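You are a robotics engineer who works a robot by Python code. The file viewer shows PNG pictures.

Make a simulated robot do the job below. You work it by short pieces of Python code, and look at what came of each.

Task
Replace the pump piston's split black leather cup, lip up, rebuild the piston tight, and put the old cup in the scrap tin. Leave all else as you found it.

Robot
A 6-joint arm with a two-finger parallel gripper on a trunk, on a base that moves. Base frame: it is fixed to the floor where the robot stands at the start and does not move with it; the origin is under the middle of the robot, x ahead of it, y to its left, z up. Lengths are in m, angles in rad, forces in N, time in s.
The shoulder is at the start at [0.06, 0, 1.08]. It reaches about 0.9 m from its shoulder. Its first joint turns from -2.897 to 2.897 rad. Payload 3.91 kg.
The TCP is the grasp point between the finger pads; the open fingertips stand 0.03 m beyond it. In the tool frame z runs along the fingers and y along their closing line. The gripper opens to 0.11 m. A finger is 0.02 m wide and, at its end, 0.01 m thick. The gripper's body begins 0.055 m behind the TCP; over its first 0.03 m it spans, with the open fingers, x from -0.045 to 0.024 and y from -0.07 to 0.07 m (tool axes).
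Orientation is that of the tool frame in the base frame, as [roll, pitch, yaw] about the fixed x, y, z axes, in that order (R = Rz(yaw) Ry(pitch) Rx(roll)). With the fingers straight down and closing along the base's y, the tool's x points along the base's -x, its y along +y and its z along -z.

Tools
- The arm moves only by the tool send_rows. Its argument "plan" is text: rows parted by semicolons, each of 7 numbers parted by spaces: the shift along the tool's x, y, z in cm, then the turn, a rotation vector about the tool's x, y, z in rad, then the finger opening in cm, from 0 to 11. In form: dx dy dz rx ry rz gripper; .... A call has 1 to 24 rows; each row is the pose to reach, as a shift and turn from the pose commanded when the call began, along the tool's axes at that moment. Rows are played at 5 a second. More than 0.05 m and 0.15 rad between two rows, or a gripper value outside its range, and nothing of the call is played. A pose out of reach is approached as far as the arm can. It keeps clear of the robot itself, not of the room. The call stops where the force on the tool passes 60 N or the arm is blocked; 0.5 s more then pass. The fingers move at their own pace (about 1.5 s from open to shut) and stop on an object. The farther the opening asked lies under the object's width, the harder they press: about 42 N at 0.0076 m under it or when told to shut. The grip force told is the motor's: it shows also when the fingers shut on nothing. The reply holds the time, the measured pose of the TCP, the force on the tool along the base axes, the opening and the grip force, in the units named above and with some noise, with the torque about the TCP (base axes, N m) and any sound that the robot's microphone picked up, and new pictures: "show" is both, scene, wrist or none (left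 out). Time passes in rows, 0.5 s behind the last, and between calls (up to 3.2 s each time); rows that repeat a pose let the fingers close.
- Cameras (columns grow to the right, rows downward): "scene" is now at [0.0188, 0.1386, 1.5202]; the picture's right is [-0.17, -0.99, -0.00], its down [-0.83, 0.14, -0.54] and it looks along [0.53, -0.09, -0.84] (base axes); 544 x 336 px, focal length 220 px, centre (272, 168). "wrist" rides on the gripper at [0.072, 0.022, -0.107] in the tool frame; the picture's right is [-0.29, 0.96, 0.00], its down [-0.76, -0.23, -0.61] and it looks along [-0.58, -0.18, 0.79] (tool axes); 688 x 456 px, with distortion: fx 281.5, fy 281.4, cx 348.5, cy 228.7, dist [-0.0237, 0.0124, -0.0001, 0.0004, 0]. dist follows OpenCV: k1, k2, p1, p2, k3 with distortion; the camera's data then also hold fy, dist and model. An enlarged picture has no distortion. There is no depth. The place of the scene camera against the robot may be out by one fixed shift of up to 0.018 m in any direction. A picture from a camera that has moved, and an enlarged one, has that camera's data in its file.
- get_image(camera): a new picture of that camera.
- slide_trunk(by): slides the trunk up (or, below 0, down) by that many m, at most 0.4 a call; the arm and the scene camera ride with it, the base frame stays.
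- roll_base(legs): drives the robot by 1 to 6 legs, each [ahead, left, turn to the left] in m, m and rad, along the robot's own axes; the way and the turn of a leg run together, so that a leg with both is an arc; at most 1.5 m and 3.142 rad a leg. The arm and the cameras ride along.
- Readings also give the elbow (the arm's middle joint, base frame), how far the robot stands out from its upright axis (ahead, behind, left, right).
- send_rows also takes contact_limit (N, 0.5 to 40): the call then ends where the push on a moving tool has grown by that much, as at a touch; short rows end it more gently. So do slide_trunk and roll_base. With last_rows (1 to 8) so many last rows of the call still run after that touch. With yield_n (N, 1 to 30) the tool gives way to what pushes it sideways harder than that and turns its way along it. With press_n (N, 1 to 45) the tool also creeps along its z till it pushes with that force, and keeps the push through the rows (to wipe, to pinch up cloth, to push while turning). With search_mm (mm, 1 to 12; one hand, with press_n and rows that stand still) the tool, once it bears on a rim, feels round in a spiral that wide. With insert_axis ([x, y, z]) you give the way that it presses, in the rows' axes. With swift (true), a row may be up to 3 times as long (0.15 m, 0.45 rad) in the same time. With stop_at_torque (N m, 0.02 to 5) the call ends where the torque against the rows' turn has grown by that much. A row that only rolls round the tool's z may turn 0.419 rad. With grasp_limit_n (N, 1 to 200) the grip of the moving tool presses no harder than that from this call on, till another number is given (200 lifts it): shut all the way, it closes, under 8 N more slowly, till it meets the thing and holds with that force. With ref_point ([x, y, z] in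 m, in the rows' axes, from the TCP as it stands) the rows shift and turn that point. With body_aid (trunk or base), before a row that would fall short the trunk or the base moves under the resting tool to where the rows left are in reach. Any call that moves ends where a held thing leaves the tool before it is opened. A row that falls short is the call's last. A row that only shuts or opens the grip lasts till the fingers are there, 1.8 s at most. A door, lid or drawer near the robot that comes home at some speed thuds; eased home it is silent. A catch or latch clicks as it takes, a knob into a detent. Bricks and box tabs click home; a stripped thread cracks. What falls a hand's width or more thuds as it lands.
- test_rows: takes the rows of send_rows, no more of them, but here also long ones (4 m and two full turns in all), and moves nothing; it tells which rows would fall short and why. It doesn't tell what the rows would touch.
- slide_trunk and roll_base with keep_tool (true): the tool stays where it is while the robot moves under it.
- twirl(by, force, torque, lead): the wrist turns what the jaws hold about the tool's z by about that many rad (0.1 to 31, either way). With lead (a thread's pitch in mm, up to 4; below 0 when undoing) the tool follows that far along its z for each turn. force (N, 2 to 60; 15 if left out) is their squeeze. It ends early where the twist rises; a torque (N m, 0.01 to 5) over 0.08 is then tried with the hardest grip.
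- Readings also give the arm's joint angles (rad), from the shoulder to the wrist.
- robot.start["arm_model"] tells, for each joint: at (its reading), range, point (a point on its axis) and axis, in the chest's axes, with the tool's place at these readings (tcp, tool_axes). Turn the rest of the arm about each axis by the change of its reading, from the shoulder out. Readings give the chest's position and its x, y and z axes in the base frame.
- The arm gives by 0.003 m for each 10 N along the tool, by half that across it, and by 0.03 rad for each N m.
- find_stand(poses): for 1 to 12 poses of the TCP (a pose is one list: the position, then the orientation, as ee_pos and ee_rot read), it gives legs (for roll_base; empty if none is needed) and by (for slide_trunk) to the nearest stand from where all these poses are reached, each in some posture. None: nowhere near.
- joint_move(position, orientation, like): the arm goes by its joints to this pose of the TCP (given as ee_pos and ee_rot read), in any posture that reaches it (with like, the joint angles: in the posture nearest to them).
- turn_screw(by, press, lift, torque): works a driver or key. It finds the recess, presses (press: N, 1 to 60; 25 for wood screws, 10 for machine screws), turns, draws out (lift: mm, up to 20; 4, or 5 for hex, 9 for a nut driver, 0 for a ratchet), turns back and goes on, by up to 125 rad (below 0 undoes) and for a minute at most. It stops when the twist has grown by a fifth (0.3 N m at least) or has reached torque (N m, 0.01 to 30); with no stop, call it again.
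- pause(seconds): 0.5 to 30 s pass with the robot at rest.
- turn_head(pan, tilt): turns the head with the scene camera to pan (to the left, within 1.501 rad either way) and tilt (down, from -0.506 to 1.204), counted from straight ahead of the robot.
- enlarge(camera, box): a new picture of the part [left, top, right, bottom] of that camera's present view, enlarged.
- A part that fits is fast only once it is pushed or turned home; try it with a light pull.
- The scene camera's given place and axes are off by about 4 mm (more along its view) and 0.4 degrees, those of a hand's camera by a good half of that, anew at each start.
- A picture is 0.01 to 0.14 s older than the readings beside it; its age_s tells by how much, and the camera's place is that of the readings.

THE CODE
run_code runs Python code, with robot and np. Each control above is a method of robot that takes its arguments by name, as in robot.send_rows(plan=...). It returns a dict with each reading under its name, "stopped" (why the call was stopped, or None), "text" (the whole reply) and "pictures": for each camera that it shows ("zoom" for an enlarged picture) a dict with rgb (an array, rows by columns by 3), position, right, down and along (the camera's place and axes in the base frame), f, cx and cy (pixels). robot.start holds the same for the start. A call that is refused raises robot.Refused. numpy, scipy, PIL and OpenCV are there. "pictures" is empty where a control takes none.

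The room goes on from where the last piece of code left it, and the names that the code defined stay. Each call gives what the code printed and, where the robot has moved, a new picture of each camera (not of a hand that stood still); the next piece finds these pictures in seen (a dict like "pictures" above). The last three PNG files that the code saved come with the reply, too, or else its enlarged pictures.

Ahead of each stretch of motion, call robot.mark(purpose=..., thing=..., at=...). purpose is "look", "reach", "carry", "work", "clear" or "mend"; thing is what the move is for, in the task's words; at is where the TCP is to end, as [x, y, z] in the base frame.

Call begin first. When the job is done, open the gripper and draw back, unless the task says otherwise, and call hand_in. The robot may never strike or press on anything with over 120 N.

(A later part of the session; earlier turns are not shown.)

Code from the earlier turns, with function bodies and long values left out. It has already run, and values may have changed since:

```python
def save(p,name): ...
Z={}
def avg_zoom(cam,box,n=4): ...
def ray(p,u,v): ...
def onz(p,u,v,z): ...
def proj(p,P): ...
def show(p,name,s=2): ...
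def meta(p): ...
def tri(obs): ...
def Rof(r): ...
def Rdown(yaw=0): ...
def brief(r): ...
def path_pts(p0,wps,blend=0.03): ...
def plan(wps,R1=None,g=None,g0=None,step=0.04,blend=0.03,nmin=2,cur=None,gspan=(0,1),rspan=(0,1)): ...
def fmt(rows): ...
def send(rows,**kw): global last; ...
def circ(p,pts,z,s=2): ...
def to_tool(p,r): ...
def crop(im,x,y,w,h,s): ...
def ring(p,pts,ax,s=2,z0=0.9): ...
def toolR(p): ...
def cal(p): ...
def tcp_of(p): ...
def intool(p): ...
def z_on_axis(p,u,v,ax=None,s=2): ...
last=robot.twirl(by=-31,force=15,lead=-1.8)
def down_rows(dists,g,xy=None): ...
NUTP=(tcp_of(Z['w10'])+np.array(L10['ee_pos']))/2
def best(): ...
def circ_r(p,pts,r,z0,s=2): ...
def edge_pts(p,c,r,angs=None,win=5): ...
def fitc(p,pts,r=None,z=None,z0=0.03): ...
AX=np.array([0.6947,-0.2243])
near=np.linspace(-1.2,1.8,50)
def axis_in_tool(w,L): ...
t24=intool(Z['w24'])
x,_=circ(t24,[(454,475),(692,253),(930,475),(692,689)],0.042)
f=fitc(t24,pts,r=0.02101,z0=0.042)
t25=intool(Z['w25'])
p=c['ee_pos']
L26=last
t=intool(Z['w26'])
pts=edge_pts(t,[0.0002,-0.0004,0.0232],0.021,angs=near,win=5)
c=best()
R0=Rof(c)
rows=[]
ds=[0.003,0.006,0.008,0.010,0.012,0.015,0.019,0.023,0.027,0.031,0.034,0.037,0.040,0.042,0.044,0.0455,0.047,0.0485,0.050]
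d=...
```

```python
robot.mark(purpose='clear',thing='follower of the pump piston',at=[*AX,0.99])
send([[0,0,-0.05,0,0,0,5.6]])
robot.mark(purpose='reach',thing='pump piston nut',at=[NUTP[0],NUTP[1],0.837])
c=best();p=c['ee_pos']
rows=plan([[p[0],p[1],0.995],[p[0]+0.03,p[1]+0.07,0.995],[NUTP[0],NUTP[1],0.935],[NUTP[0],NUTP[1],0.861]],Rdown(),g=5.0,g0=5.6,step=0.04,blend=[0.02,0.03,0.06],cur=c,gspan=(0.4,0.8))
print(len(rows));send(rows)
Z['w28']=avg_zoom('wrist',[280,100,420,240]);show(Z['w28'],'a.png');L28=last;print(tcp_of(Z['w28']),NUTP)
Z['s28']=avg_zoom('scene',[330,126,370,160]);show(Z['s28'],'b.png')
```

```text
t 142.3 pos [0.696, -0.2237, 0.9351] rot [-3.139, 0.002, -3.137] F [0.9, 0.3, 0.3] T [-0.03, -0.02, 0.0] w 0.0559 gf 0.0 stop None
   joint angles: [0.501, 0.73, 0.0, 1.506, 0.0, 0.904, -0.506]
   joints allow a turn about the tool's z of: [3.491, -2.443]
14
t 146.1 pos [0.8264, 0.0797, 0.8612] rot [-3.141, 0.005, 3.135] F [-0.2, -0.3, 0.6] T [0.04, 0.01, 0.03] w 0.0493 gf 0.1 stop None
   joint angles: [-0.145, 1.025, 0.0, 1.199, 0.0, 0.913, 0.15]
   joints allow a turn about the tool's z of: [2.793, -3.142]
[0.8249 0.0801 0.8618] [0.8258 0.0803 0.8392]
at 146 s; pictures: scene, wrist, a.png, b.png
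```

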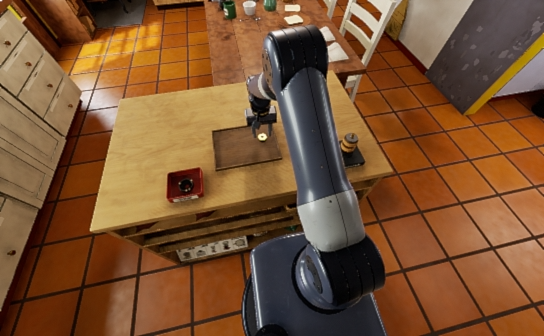

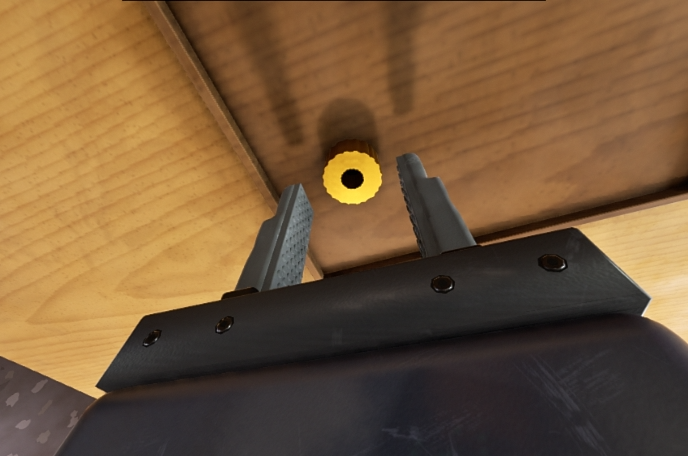

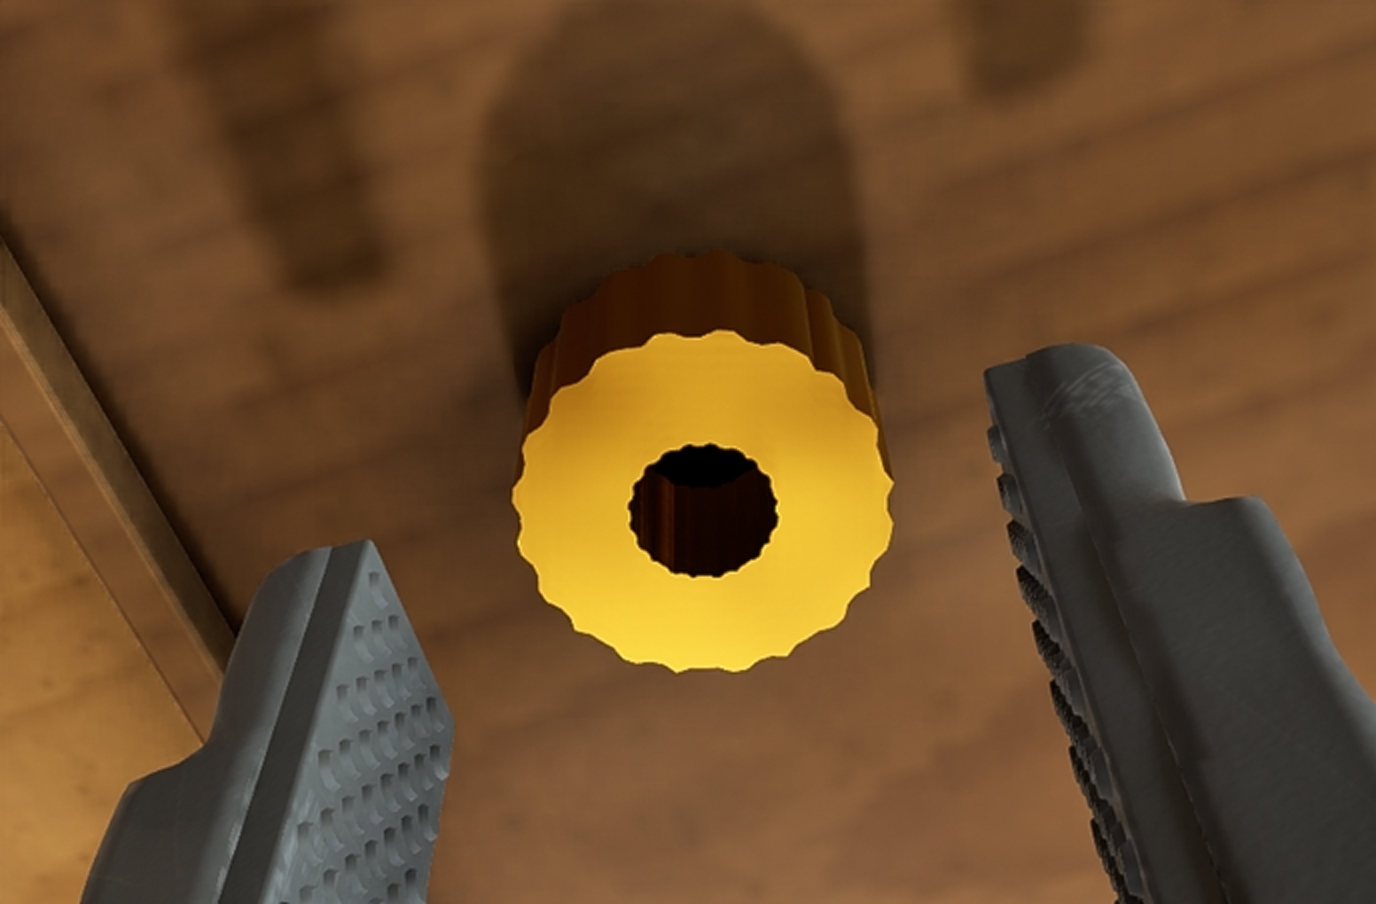

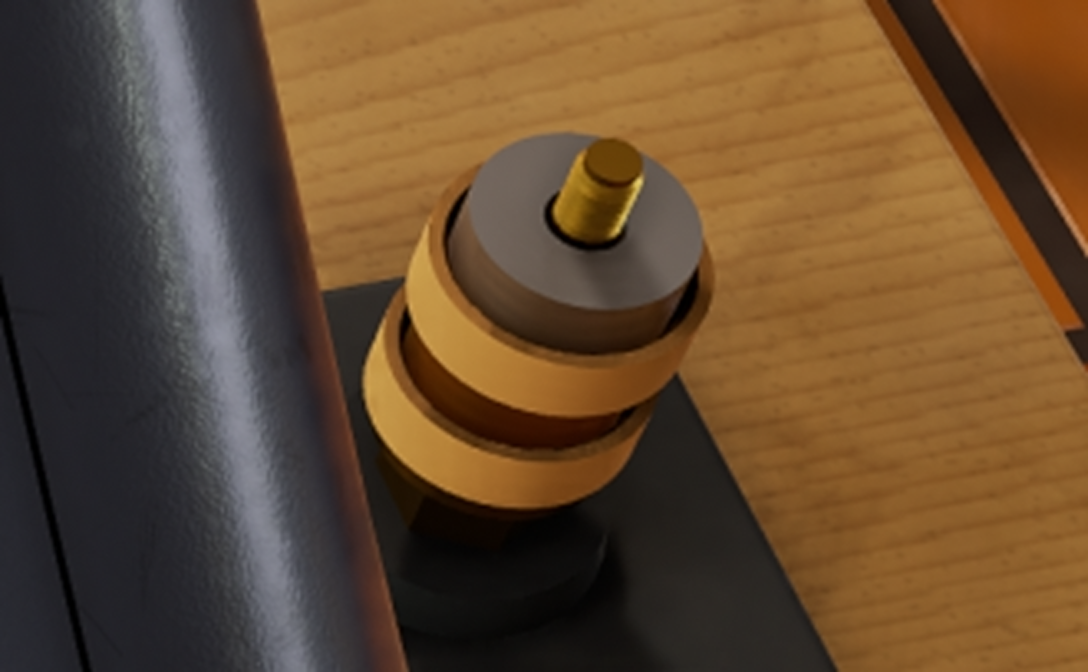

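```python
t28=intool(Z['w28']);x=onz(t28,703/2,512/2,0.0405);print(x,onz(intool(Z['w10']),704/2,584/2,0.0182))
d=x-np.array([0.0,-0.0003,0.0165])
rows=[list(d*100*u)+[0,0,0,5.0-0.8*u] for u in (0.25,0.65,0.92,1,1)]
rows.append(rows[-1][:6]+[0.0]);rows.append(rows[-1])
send(rows,grasp_limit_n=20)
Z['w29']=avg_zoom('wrist',[280,110,420,250],1);show(Z['w29'],'c.png');L29=last
assert 0.029<last['gripper_width']<0.035
robot.mark(purpose='carry',thing='nut onto the pump piston',at=[*AX,0.953])
c=best();p=c['ee_pos']
rows=plan([[p[0],p[1],0.945],[AX[0]+0.02,AX[1]+0.05,1.0],[*AX,0.998],[*AX,0.970]],Rdown(),g=0,step=0.038,blend=[0.07,0.03,0.02],cur=c)
print(len(rows));send(rows)
Z['w30']=avg_zoom('wrist',[280,90,420,230]);show(Z['w30'],'a.png');L30=last;print(tcp_of(Z['w30']))
Z['s30']=avg_zoom('scene',[326,115,374,160]);show(Z['s30'],'b.png')
print(axis_in_tool(Z['w30'],L30))
```

```text
[-0.0009  0.0001  0.0405] [-0.0011 -0.0002  0.0182]
t 148.4 pos [0.827, 0.0798, 0.8373] rot [-3.137, -0.004, 3.134] F [-0.5, 0.3, -0.2] T [0.02, -0.01, -0.02] w 0.0313 gf 20.7 stop None
   mean force: [0.08, 0.19, 0.33]
   joint angles: [-0.147, 1.077, 0.0, 1.18, -0.003, 0.888, 0.154]
   joints allow a turn about the tool's z of: [2.793, -3.142]
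15
t 152.4 pos [0.6961, -0.2249, 0.9678] rot [-3.14, -0.001, -3.14] F [-0.1, -0.1, -0.7] T [-0.02, -0.02, 0.01] w 0.0312 gf 20.8 stop None
   joint angles: [0.501, 0.672, 0.0, 1.478, 0.0, 0.991, -0.503]
   joints allow a turn about the tool's z of: [3.491, -2.443]
[ 0.6957 -0.2247  0.9685]
{'lip': array([0.002 , 0.0005, 0.0946]), 'r': np.float64(0.02582), 'e': np.float64(0.03), 'tip': array([0.002 , 0.0004, 0.0418]), 'world': array([ 0.6938, -0.2245,  0.8735])}
at 152 s; pictures: scene, wrist, c.png, a.png, b.png
```

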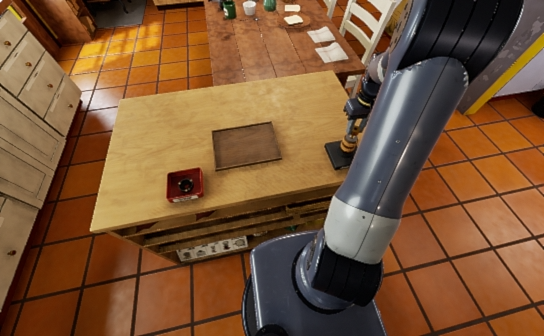

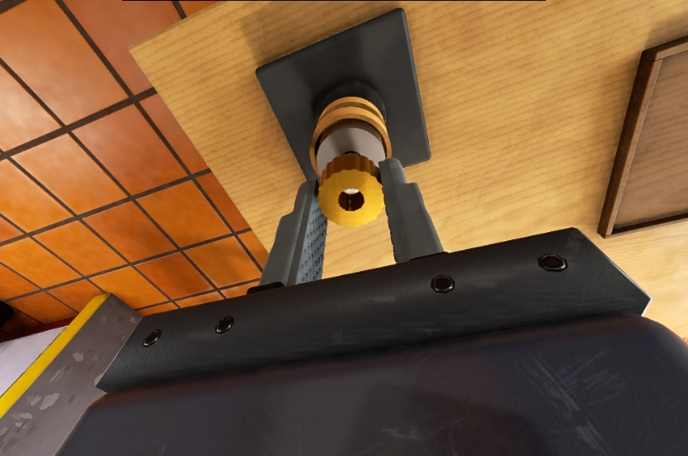

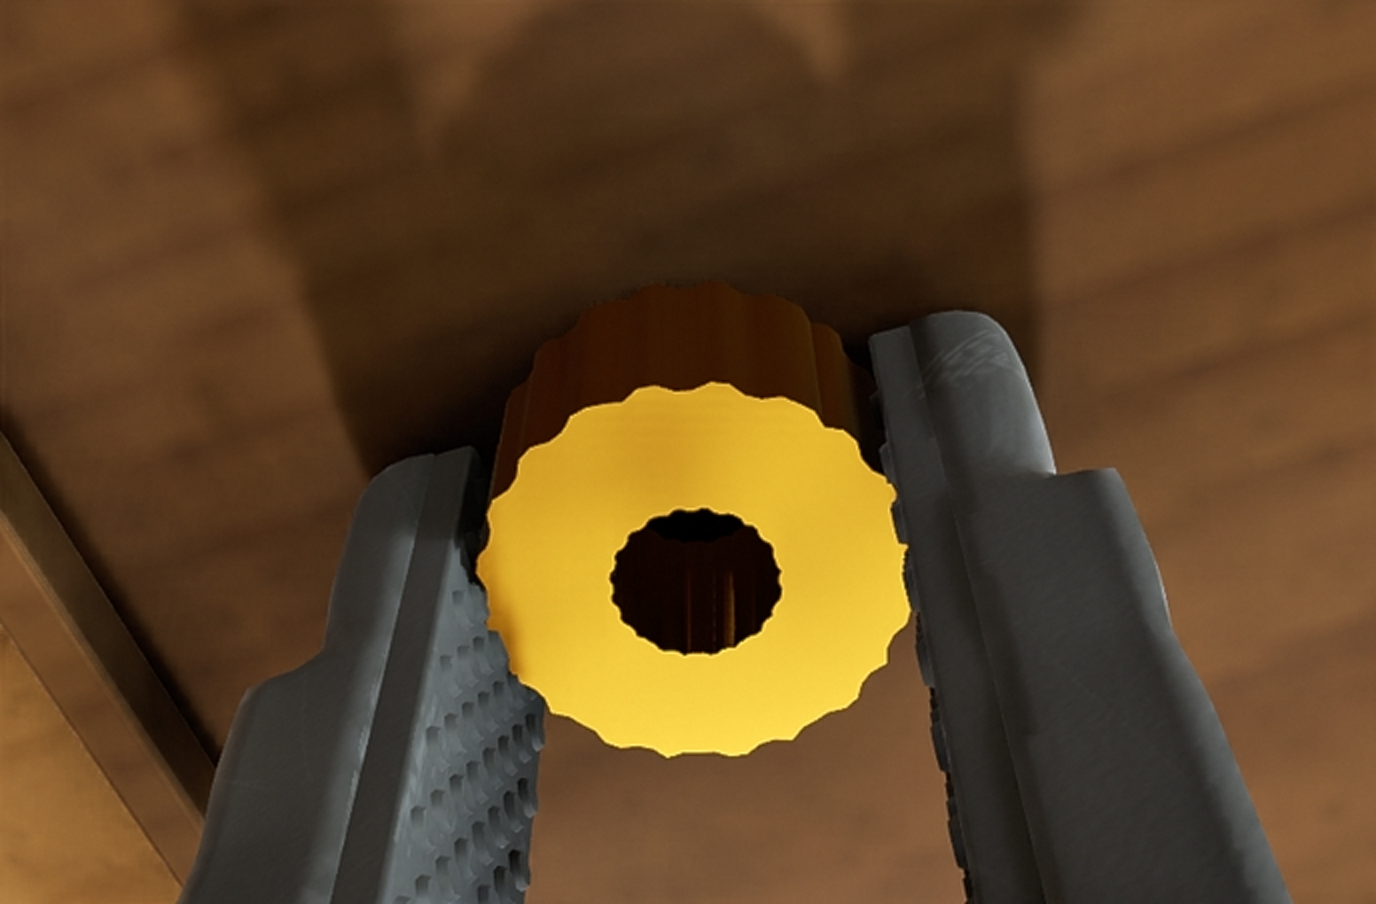

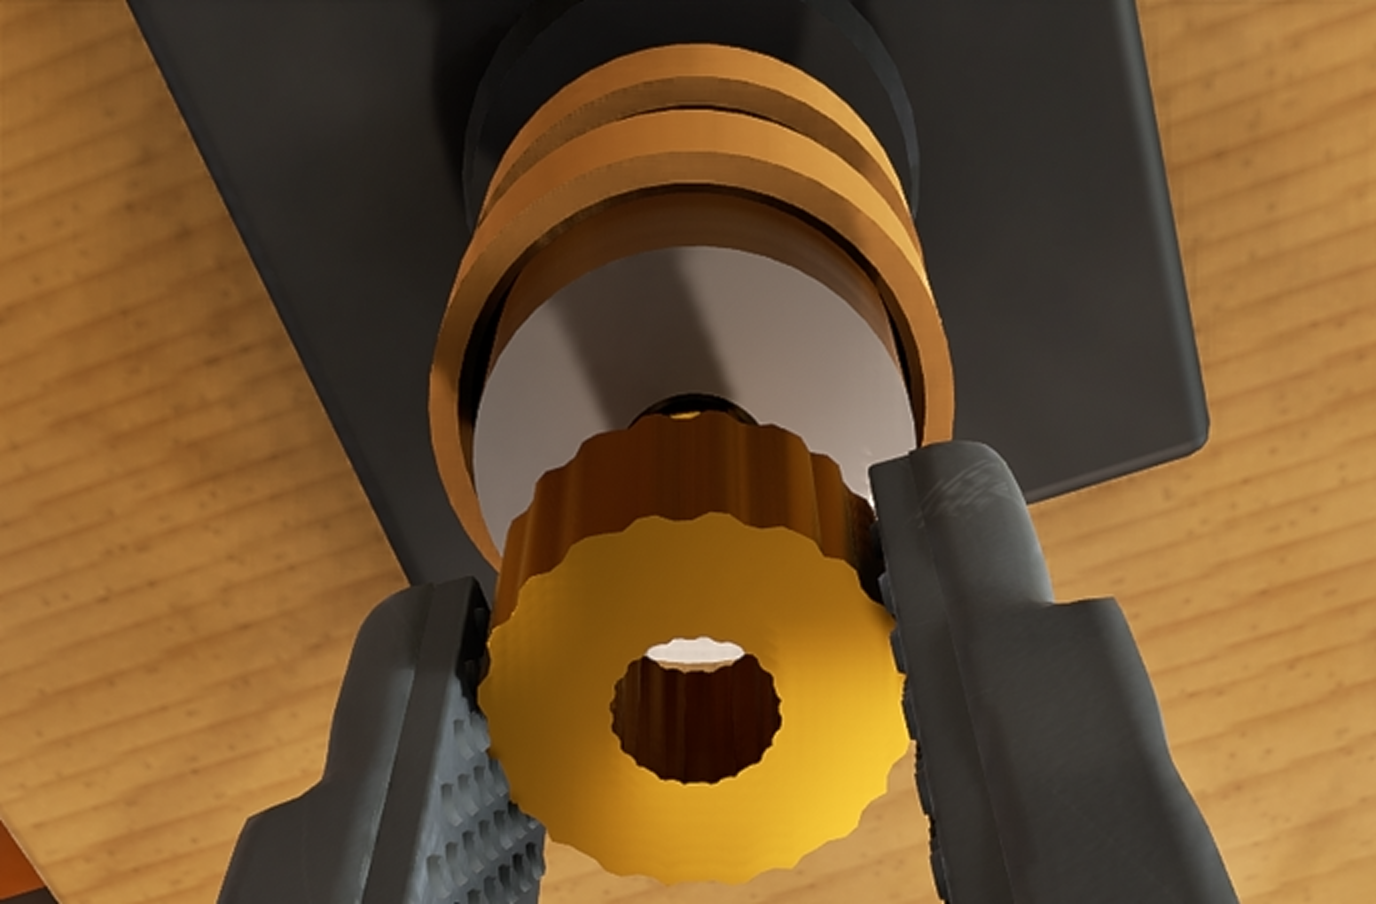

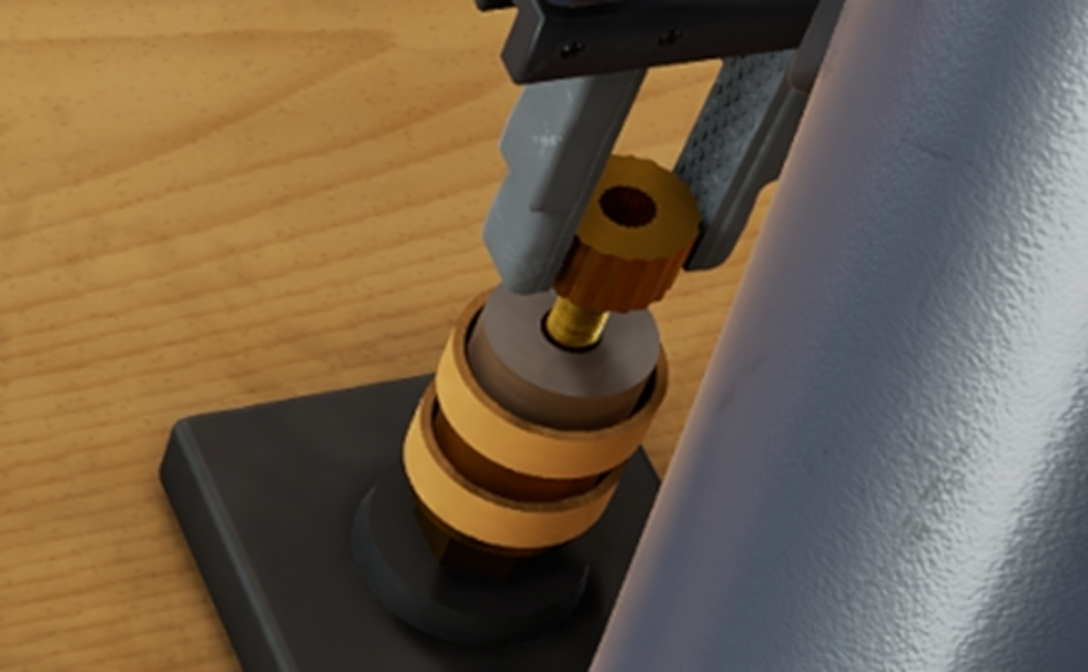

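```python
print(onz(intool(Z['w29']),696/2,582/2,0.0163))
c=best();R0=Rof(c)
rows=[]
for d in [0.002,0.004,0.006,0.008,0.010,0.012,0.0135,0.015,0.0165,0.018,0.0195,0.021]:
    v=R0.inv().apply([0,0,-d])+np.array([0.0012,0.0005,0])
    rows.append(list(v*100)+[0,0,0,0])
send(rows,contact_limit=4)
Z['w31']=avg_zoom('wrist',[280,100,420,240]);show(Z['w31'],'a.png');L31=last;print(tcp_of(Z['w31']))
Z['s31']=avg_zoom('scene',[326,120,374,160]);show(Z['s31'],'b.png')
print(axis_in_tool(Z['w31'],L31))
```

```text
[ 0.0003 -0.0004  0.0163]
t 155.0 pos [0.6948, -0.2233, 0.9524] rot [-3.14, -0.001, -3.14] F [1.2, 0.2, -1.4] T [0.01, -0.01, -0.02] w 0.0312 gf 19.7 stop stopped in row 10: the force on the tool changed by as much as was asked; the commanded pose now lies on the row's line, as far along as the tool got
   joint angles: [0.501, 0.698, 0.0, 1.494, 0.0, 0.949, -0.503]
   joints allow a turn about the tool's z of: [3.491, -2.443]
   stopped in row 10: the force on the tool changed by as much as was asked; the commanded pose now lies on the row's line, as far along as the tool got
[ 0.6947 -0.2238  0.9518]
{'lip': array([0.0008, 0.0002, 0.0786]), 'r': np.float64(0.02586), 'e': np.float64(0.033), 'tip': array([0.0009, 0.0001, 0.0258]), 'world': array([ 0.6938, -0.2234,  0.8735])}
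at 155 s; pictures: scene, wrist, a.png, b.png
```

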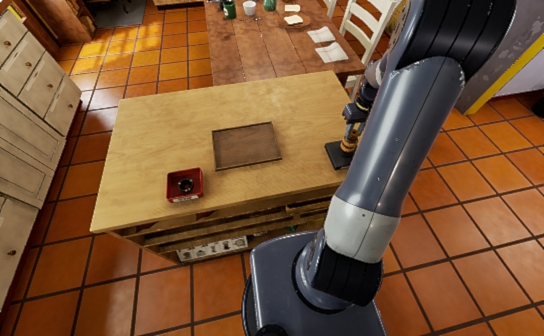

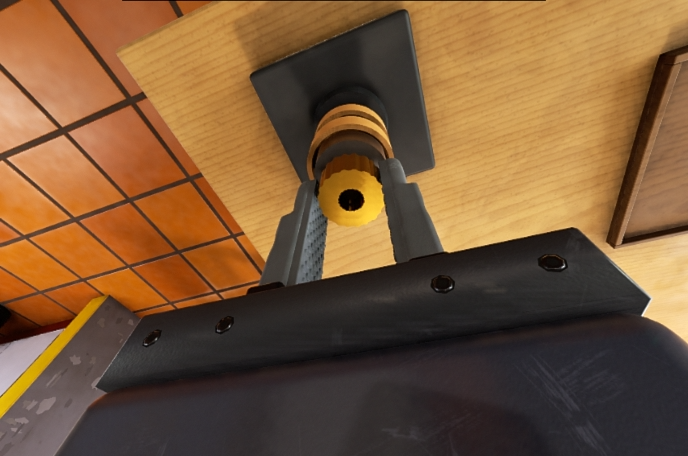

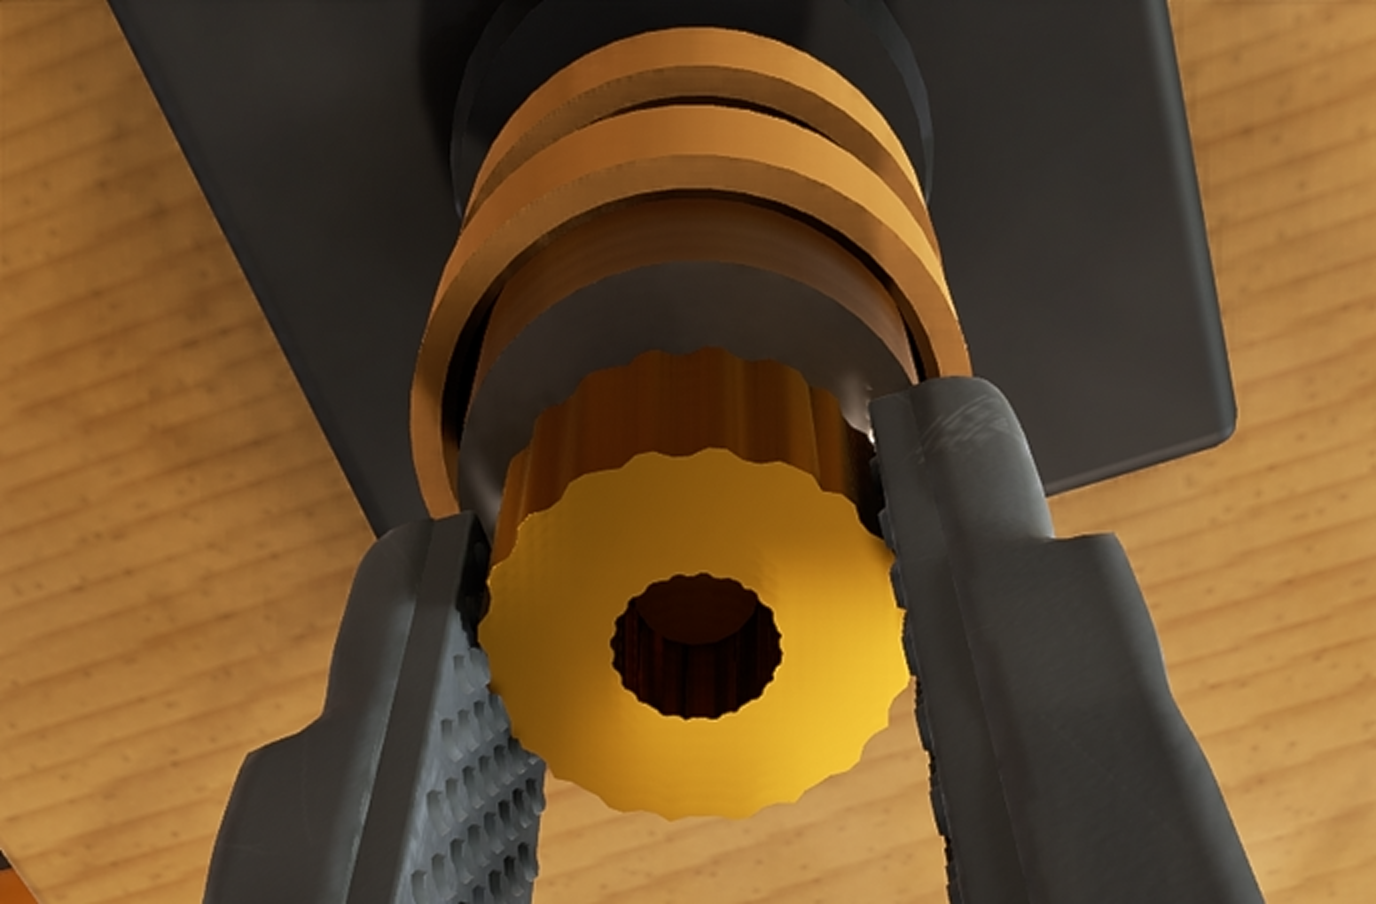

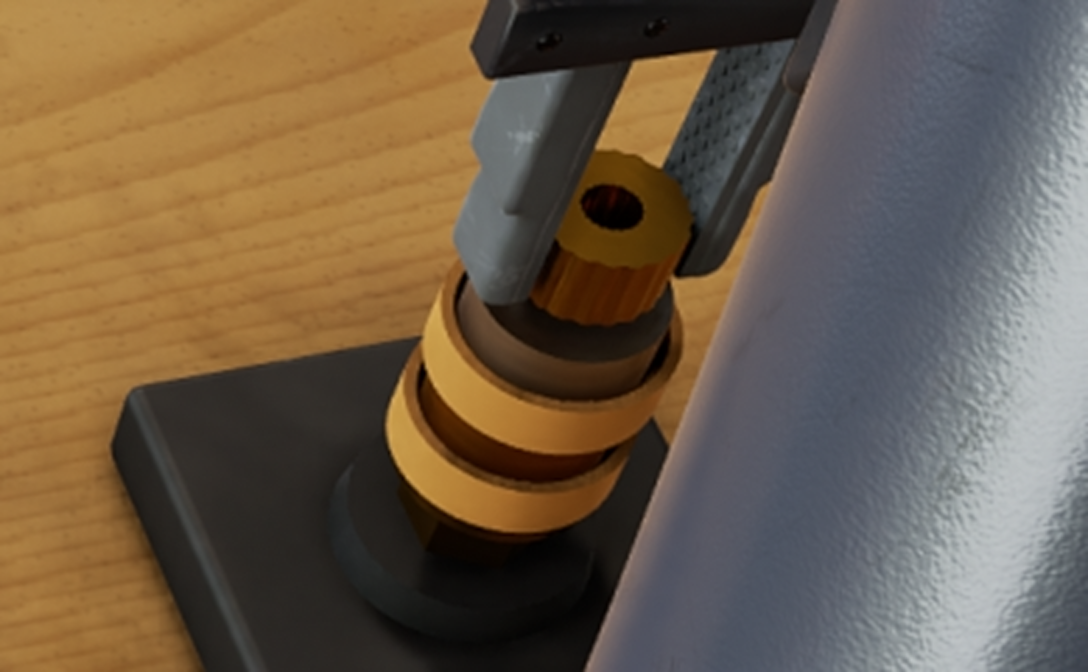

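```python
robot.mark(purpose='work',thing='pump piston nut',at=[*AX,0.945])
last=robot.twirl(by=31,force=15,torque=0.8,lead=1.75)
print(last['text'])
Z['w32']=avg_zoom('wrist',[280,110,420,250]);show(Z['w32'],'a.png');L32=last
Z['s32']=avg_zoom('scene',[322,112,382,172]);show(Z['s32'],'b.png')
```

```text
clock: 213.4
ee_pos: [0.694, -0.224, 0.9462]
ee_rot: [3.136, -0.009, -0.01]
force: [0.3, 0.3, -0.4]
mean force: [-0.08, -0.23, -0.63]
torque: [0.01, -0.01, -0.01]
gripper_width: 0.0483
grip_force: 0.1
joint angles: [0.503, 0.7, 0.0, 1.513, 0.0, 0.918, 2.648]
elbow: [0.4734, -0.1031, 1.3797]
trunk travel left (down, up): [-0.52, 0.07]
robot x, y, heading: [0.2245, 0.004, -0.002]
stands out: [0.566, 0.296, 0.296, 0.296]
chest position: [0.2262, -0.0007, 1.08]
chest axes: [[1.0, 0.0, -0.0007], [0.0, 1.0, 0.0001], [0.0007, -0.0001, 1.0]]
head pan, tilt: [-0.173, 1.004]
fingers rolled: 25.133
strokes: 9
at 213 s; pictures: scene, wrist, a.png, b.png
```

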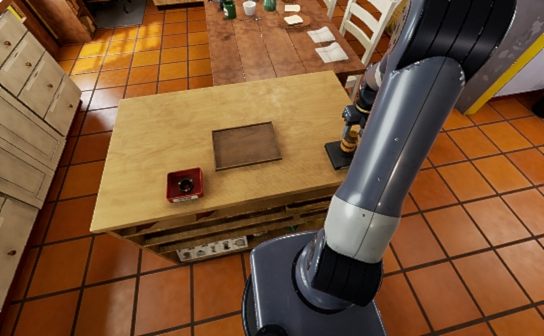

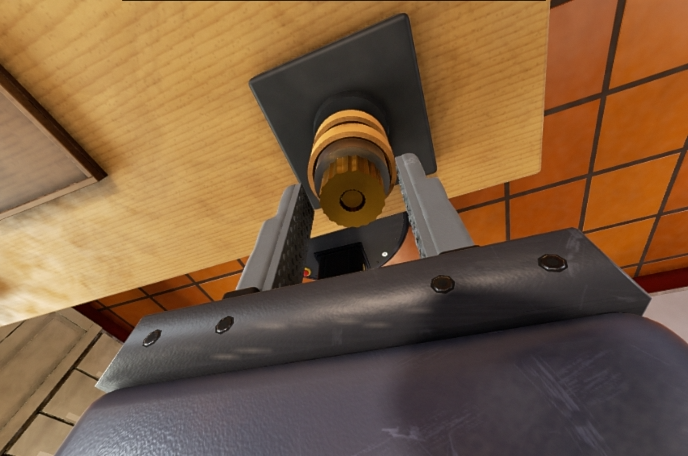

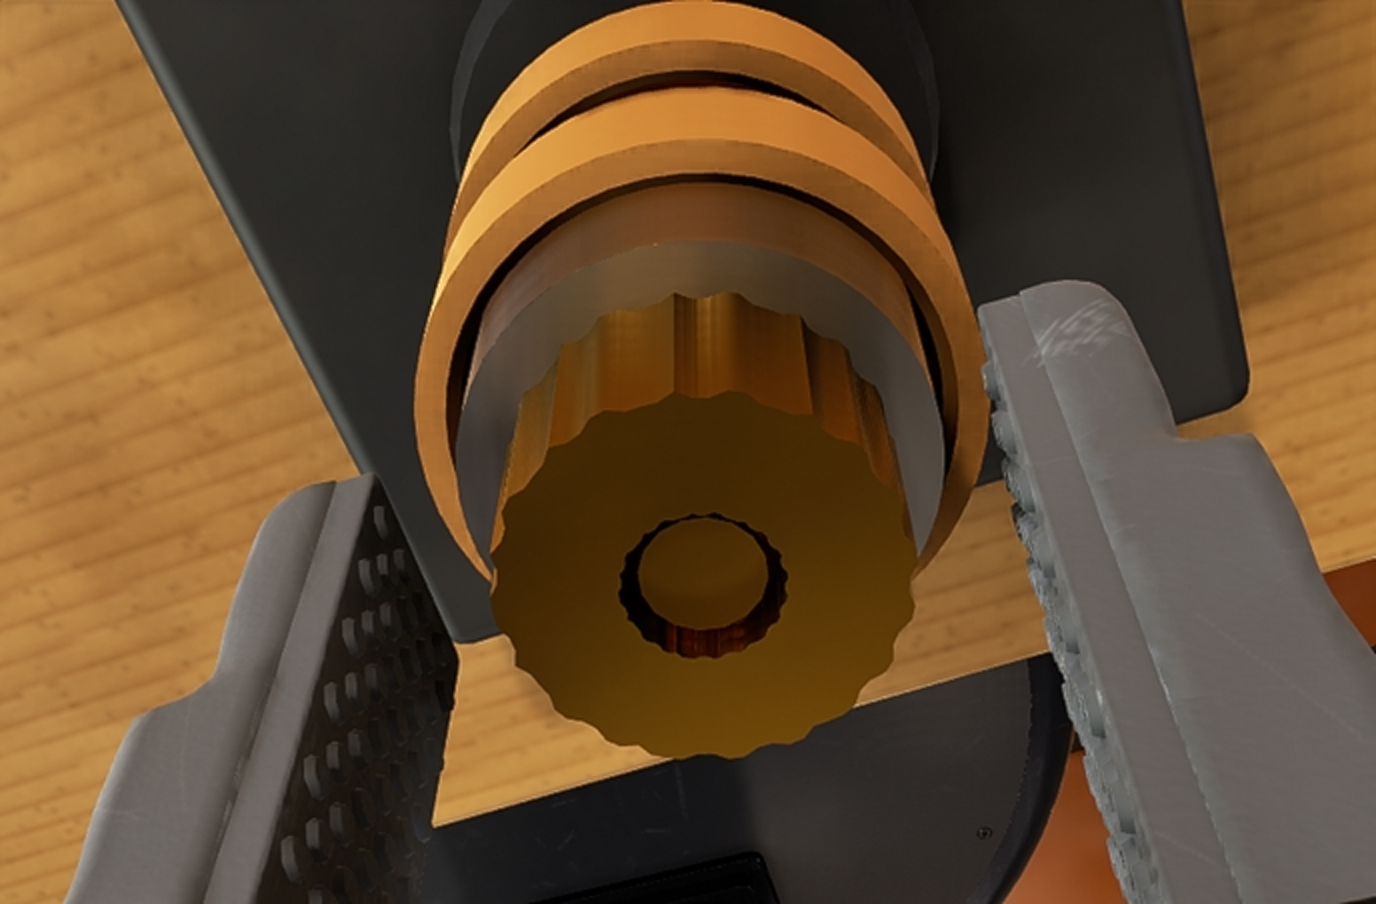

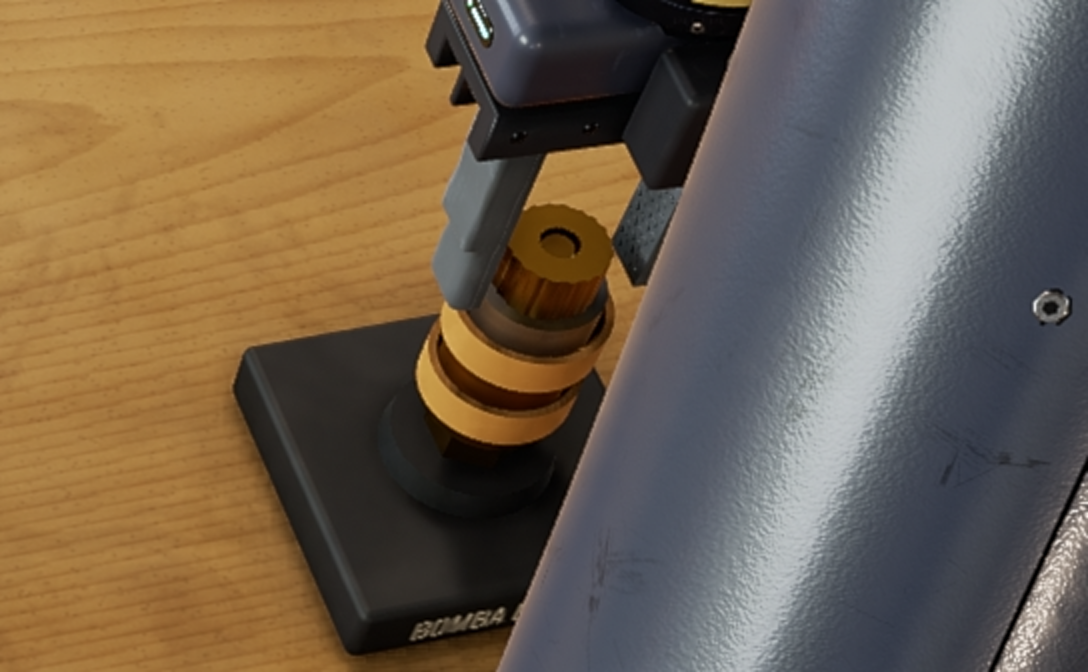

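```python
robot.mark(purpose='work',thing='pump piston nut',at=[*AX,0.945])
last=robot.twirl(by=6,force=20,torque=0.8,lead=1.75)
print(last['text'])
Z['w33']=avg_zoom('wrist',[280,110,420,250]);show(Z['w33'],'a.png');L33=last
Z['s33']=avg_zoom('scene',[322,112,382,172]);show(Z['s33'],'b.png')
```

```text
clock: 237.2
ee_pos: [0.6942, -0.2244, 0.9456]
ee_rot: [-3.141, 0.005, 1.332]
force: [-0.2, -1.0, -0.2]
mean force: [-0.01, -0.25, 0.43]
torque: [0.0, -0.01, -0.01]
gripper_width: 0.0453
grip_force: 0.1
joint angles: [0.501, 0.705, 0.0, 1.504, -0.009, 0.929, 1.312]
elbow: [0.4744, -0.106, 1.3786]
trunk travel left (down, up): [-0.52, 0.07]
robot x, y, heading: [0.2245, 0.004, -0.002]
stands out: [0.53, 0.296, 0.296, 0.296]
chest position: [0.2263, -0.0007, 1.08]
chest axes: [[1.0, 0.0, -0.0007], [0.0, 1.0, 0.0001], [0.0007, -0.0001, 1.0]]
head pan, tilt: [-0.173, 1.004]
fingers rolled: 6.004
strokes: 4
at 237 s; pictures: scene, wrist, a.png, b.png
```

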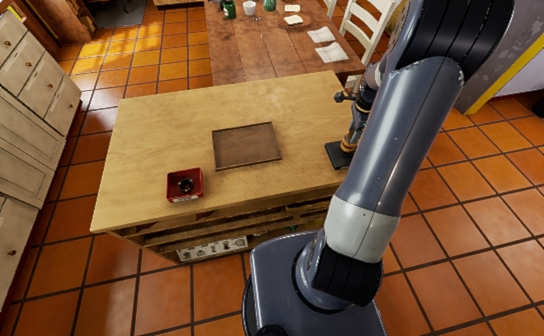

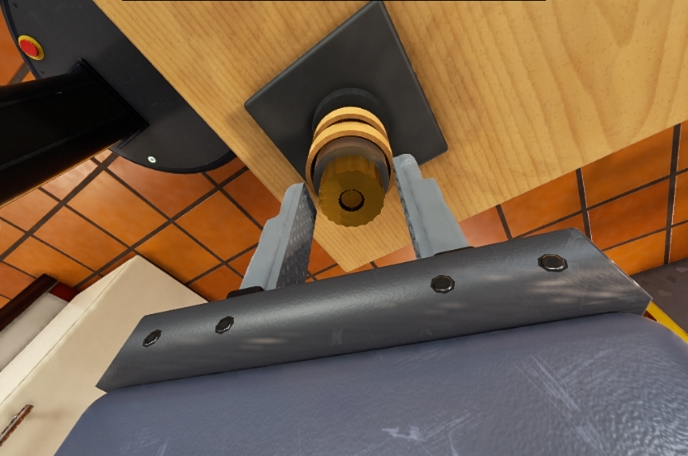

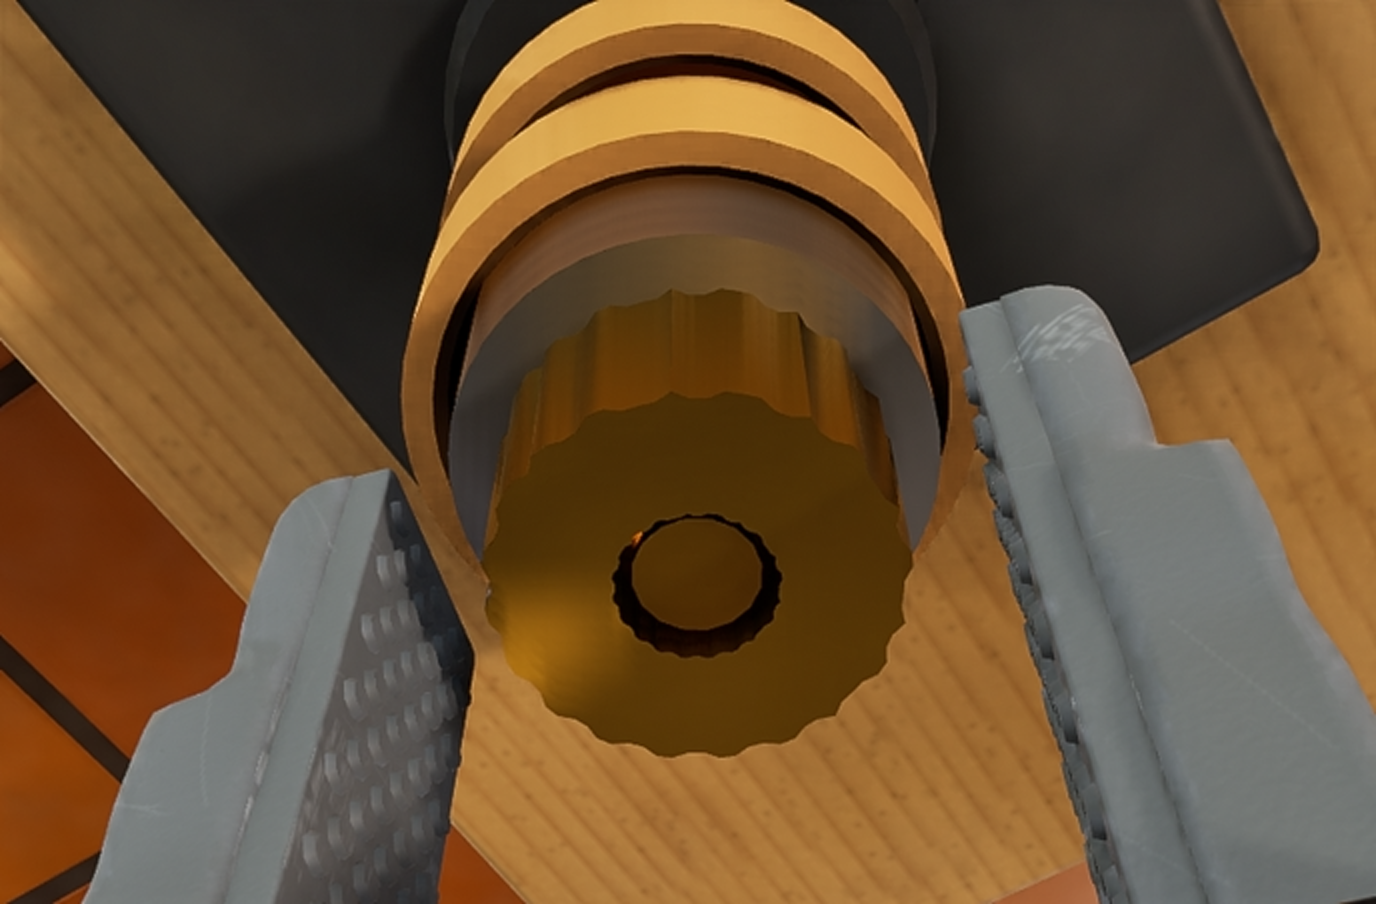

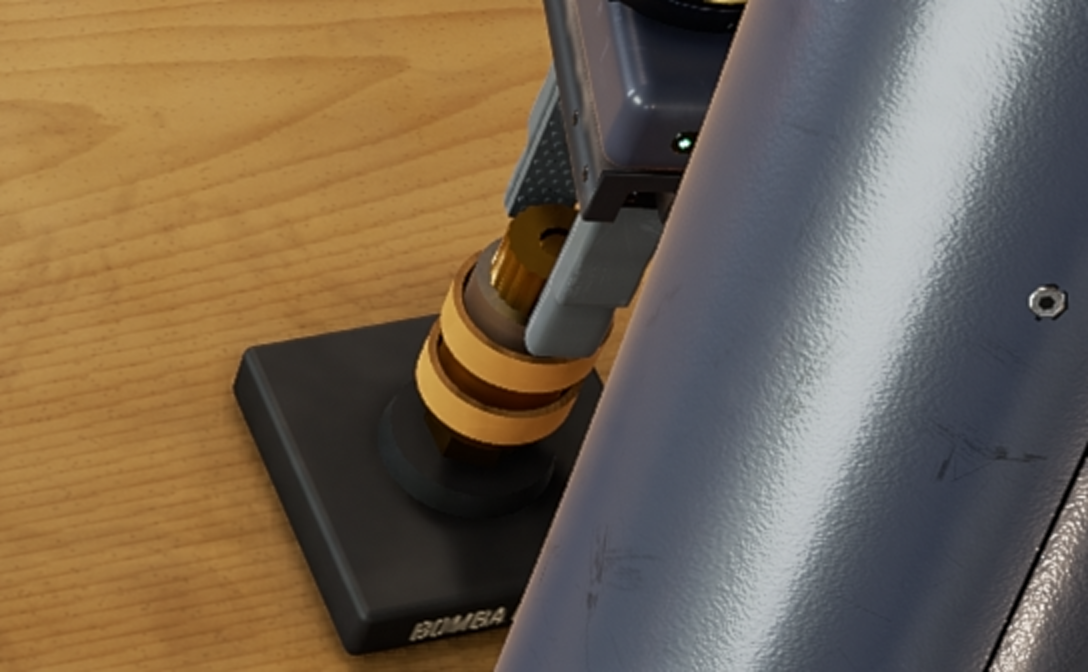

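```python
robot.mark(purpose='work',thing='pump piston nut',at=[*AX,0.9455])
rows=[[0,0,0,0,0,0,0]]+[[0,0,0,0,0,a,0] for a in np.arange(0.025,0.401,0.025)]
send(rows,grasp_limit_n=200,stop_at_torque=0.8)
Z['w34']=avg_zoom('wrist',[280,110,420,250]);show(Z['w34'],'a.png');L34=last
```

```text
t 241.3 pos [0.694, -0.2239, 0.9464] rot [3.138, 0.008, 0.954] F [-2.0, 0.3, -0.7] T [0.01, 0.04, 0.69] w 0.029 gf 41.8 stop None
   joint angles: [0.501, 0.705, 0.0, 1.504, -0.009, 0.93, 1.691]
   joints allow a turn about the tool's z of: [1.222, -4.712]
at 241 s; pictures: scene, wrist, a.png
```

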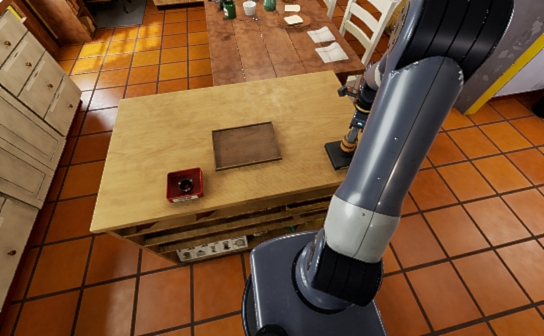

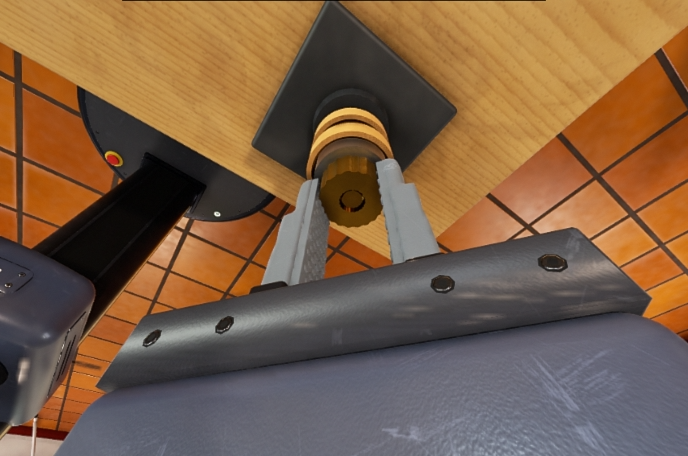

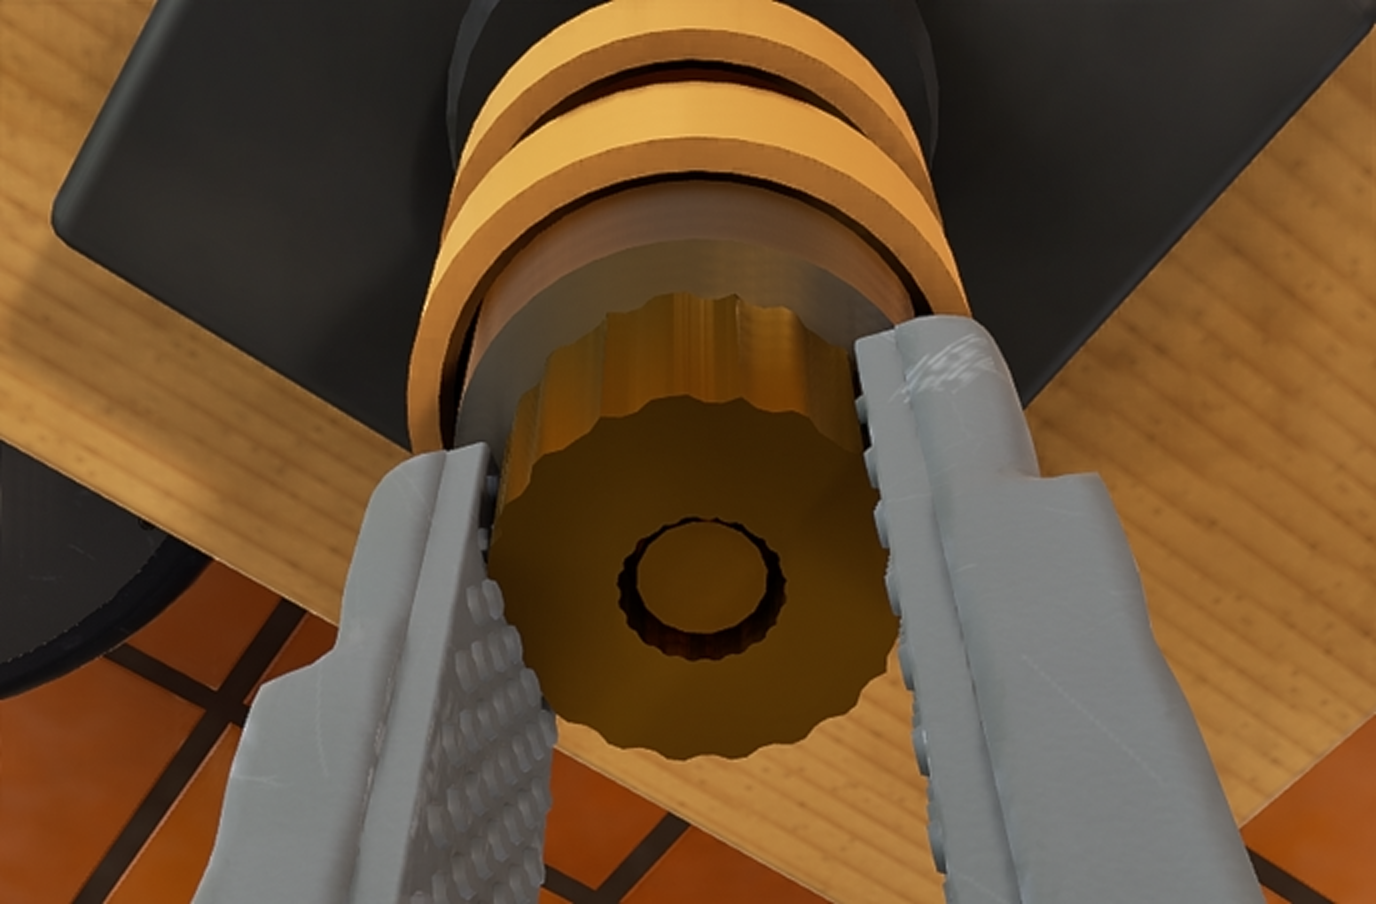

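```python
def nut_depth(w,uv,zn):
    t=intool(w);c=onz(t,uv[0]/2,uv[1]/2,zn)
    A1=np.linspace(0,2*np.pi,240,endpoint=False)
    far=np.linspace(0.3+1.0,0.3+2*np.pi-1.0,160)
    pts=edge_pts(t,c,0.0066,angs=far,win=2.5);h,rh,e=fitc(t,pts,z=zn)
    pts=edge_pts(t,h+[0,0,0.002],0.0052,angs=far,win=2.5);s,rs,e2=fitc(t,pts,z=zn+0.002)
    o=t['position'];k=np.linalg.norm(h[:2]-o[:2])/np.linalg.norm(s[:2]-o[:2]);zs=o[2]+(s[2]-o[2])*k
    pts=edge_pts(t,h,0.0166,angs=np.r_[np.linspace(-0.4,1.0,120),np.linspace(2.75,4.15,120)],win=6)
    Q=np.array([onz(t,u,v,zn)[:2] for u,v in pts])-h[:2];a=np.arctan2(Q[:,1],Q[:,0]);r=np.linalg.norm(Q,axis=1)
    amp={n:np.mean((r-r.mean())*np.exp(1j*n*a)) for n in range(16,32)};n=max(amp,key=lambda k:abs(amp[k]))
    return 'stud below top %.2f mm'%((zs-zn)*1000),round(rh,5),round(rs,5),n,round(np.angle(amp[24])/24,3)
print('orig',nut_depth(Z['w6'],(696.5,574),0.0180))
print('+1 turn',nut_depth(Z['w7'],(704,572),0.0185))
print('4 turns',nut_depth(Z['w32'],(703,586),0.0172))
print('twirl2',nut_depth(Z['w33'],(697,586),0.0172))
print('now',nut_depth(Z['w34'],(702,589),0.0172))
```

```text
orig ('stud below top 1.76 mm', np.float64(0.00648), np.float64(0.00517), 20, np.float64(-0.082))
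+1 turn ('stud below top 3.33 mm', np.float64(0.00645), np.float64(0.00506), 20, np.float64(-0.091))
4 turns ('stud below top 1.96 mm', np.float64(0.00646), np.float64(0.0051), 20, np.float64(-0.02))
twirl2 ('stud below top 1.83 mm', np.float64(0.00647), np.float64(0.00513), 20, np.float64(0.077))
now ('stud below top 1.82 mm', np.float64(0.00646), np.float64(0.00512), 20, np.float64(-0.092))
at 241 s; pictures: none, as the robot has not moved
```

```python
def phase(w,uv,zn):
    t=intool(w);h=onz(t,uv[0]/2,uv[1]/2,zn)
    pts=edge_pts(t,h,0.0166,angs=np.r_[np.linspace(-0.33,0.93,120),np.linspace(2.81,4.07,120)],win=5)
    Q=np.array([onz(t,u,v,zn)[:2] for u,v in pts])-h[:2];a=np.arctan2(Q[:,1],Q[:,0]);r=np.linalg.norm(Q,axis=1)
    M=np.c_[np.ones_like(a),np.cos(a),np.sin(a),np.cos(20*a),np.sin(20*a)];k=np.linalg.lstsq(M,r,rcond=None)[0]
    ph=np.arctan2(k[4],k[3])/20;yaw=toolR(w).as_euler('xyz')[2]
    return round(ph,3),round(yaw,3),'world cw phase',round((ph-yaw)%(np.pi/10),3)
for n,k,uv in [('orig','w6',(696.5,574)),('+1','w7',(704,572)),('4 turns','w32',(703,586)),('twirl2','w33',(697,586)),('now','w34',(702,589))]:print(n,phase(Z[k],uv,0.0175))
```

```text
orig (np.float64(-0.145), np.float64(-3.14), 'world cw phase', np.float64(0.168))
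+1 (np.float64(-0.154), np.float64(3.141), 'world cw phase', np.float64(0.16))
4 turns (np.float64(0.134), np.float64(-0.009), 'world cw phase', np.float64(0.142))
twirl2 (np.float64(0.149), np.float64(1.334), 'world cw phase', np.float64(0.072))
now (np.float64(0.117), np.float64(0.956), 'world cw phase', np.float64(0.103))
at 241 s; pictures: none, as the robot has not moved
```

```python
robot.mark(purpose='clear',thing='pump piston',at=[0.60,-0.27,1.05])
send([[0,0,0,0,0,0,5.5]])
c=best();p=c['ee_pos']
send(plan([[p[0],p[1],1.03],[0.60,-0.27,1.05]],None,g=11,g0=5.5,step=0.03,blend=0.04,cur=c))
Z['f1']=avg_zoom('scene',[320,126,372,172]);show(Z['f1'],'a.png')
Z['f2']=avg_zoom('scene',[150,112,300,210]);show(Z['f2'],'b.png')
```

```text
t 242.1 pos [0.6945, -0.2241, 0.9466] rot [3.134, 0.005, 0.928] F [0.2, -0.1, -1.1] T [0.01, 0.0, 0.03] w 0.055 gf 0.1 stop None
   mean force: [-1.08, -0.06, -0.42]
   joint angles: [0.501, 0.703, 0.0, 1.508, -0.005, 0.922, 1.716]
   joints allow a turn about the tool's z of: [1.222, -4.712]
t 244.3 pos [0.5993, -0.2701, 1.0488] rot [3.136, 0.005, 0.928] F [-0.7, -0.2, -0.7] T [0.01, -0.02, 0.01] w 0.108 gf 0.1 stop None
   joint angles: [0.71, 0.419, 0.0, 1.59, -0.003, 1.124, 1.504]
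   joints allow a turn about the tool's z of: [1.396, -4.363]
at 244 s; pictures: scene, wrist, a.png, b.png
```

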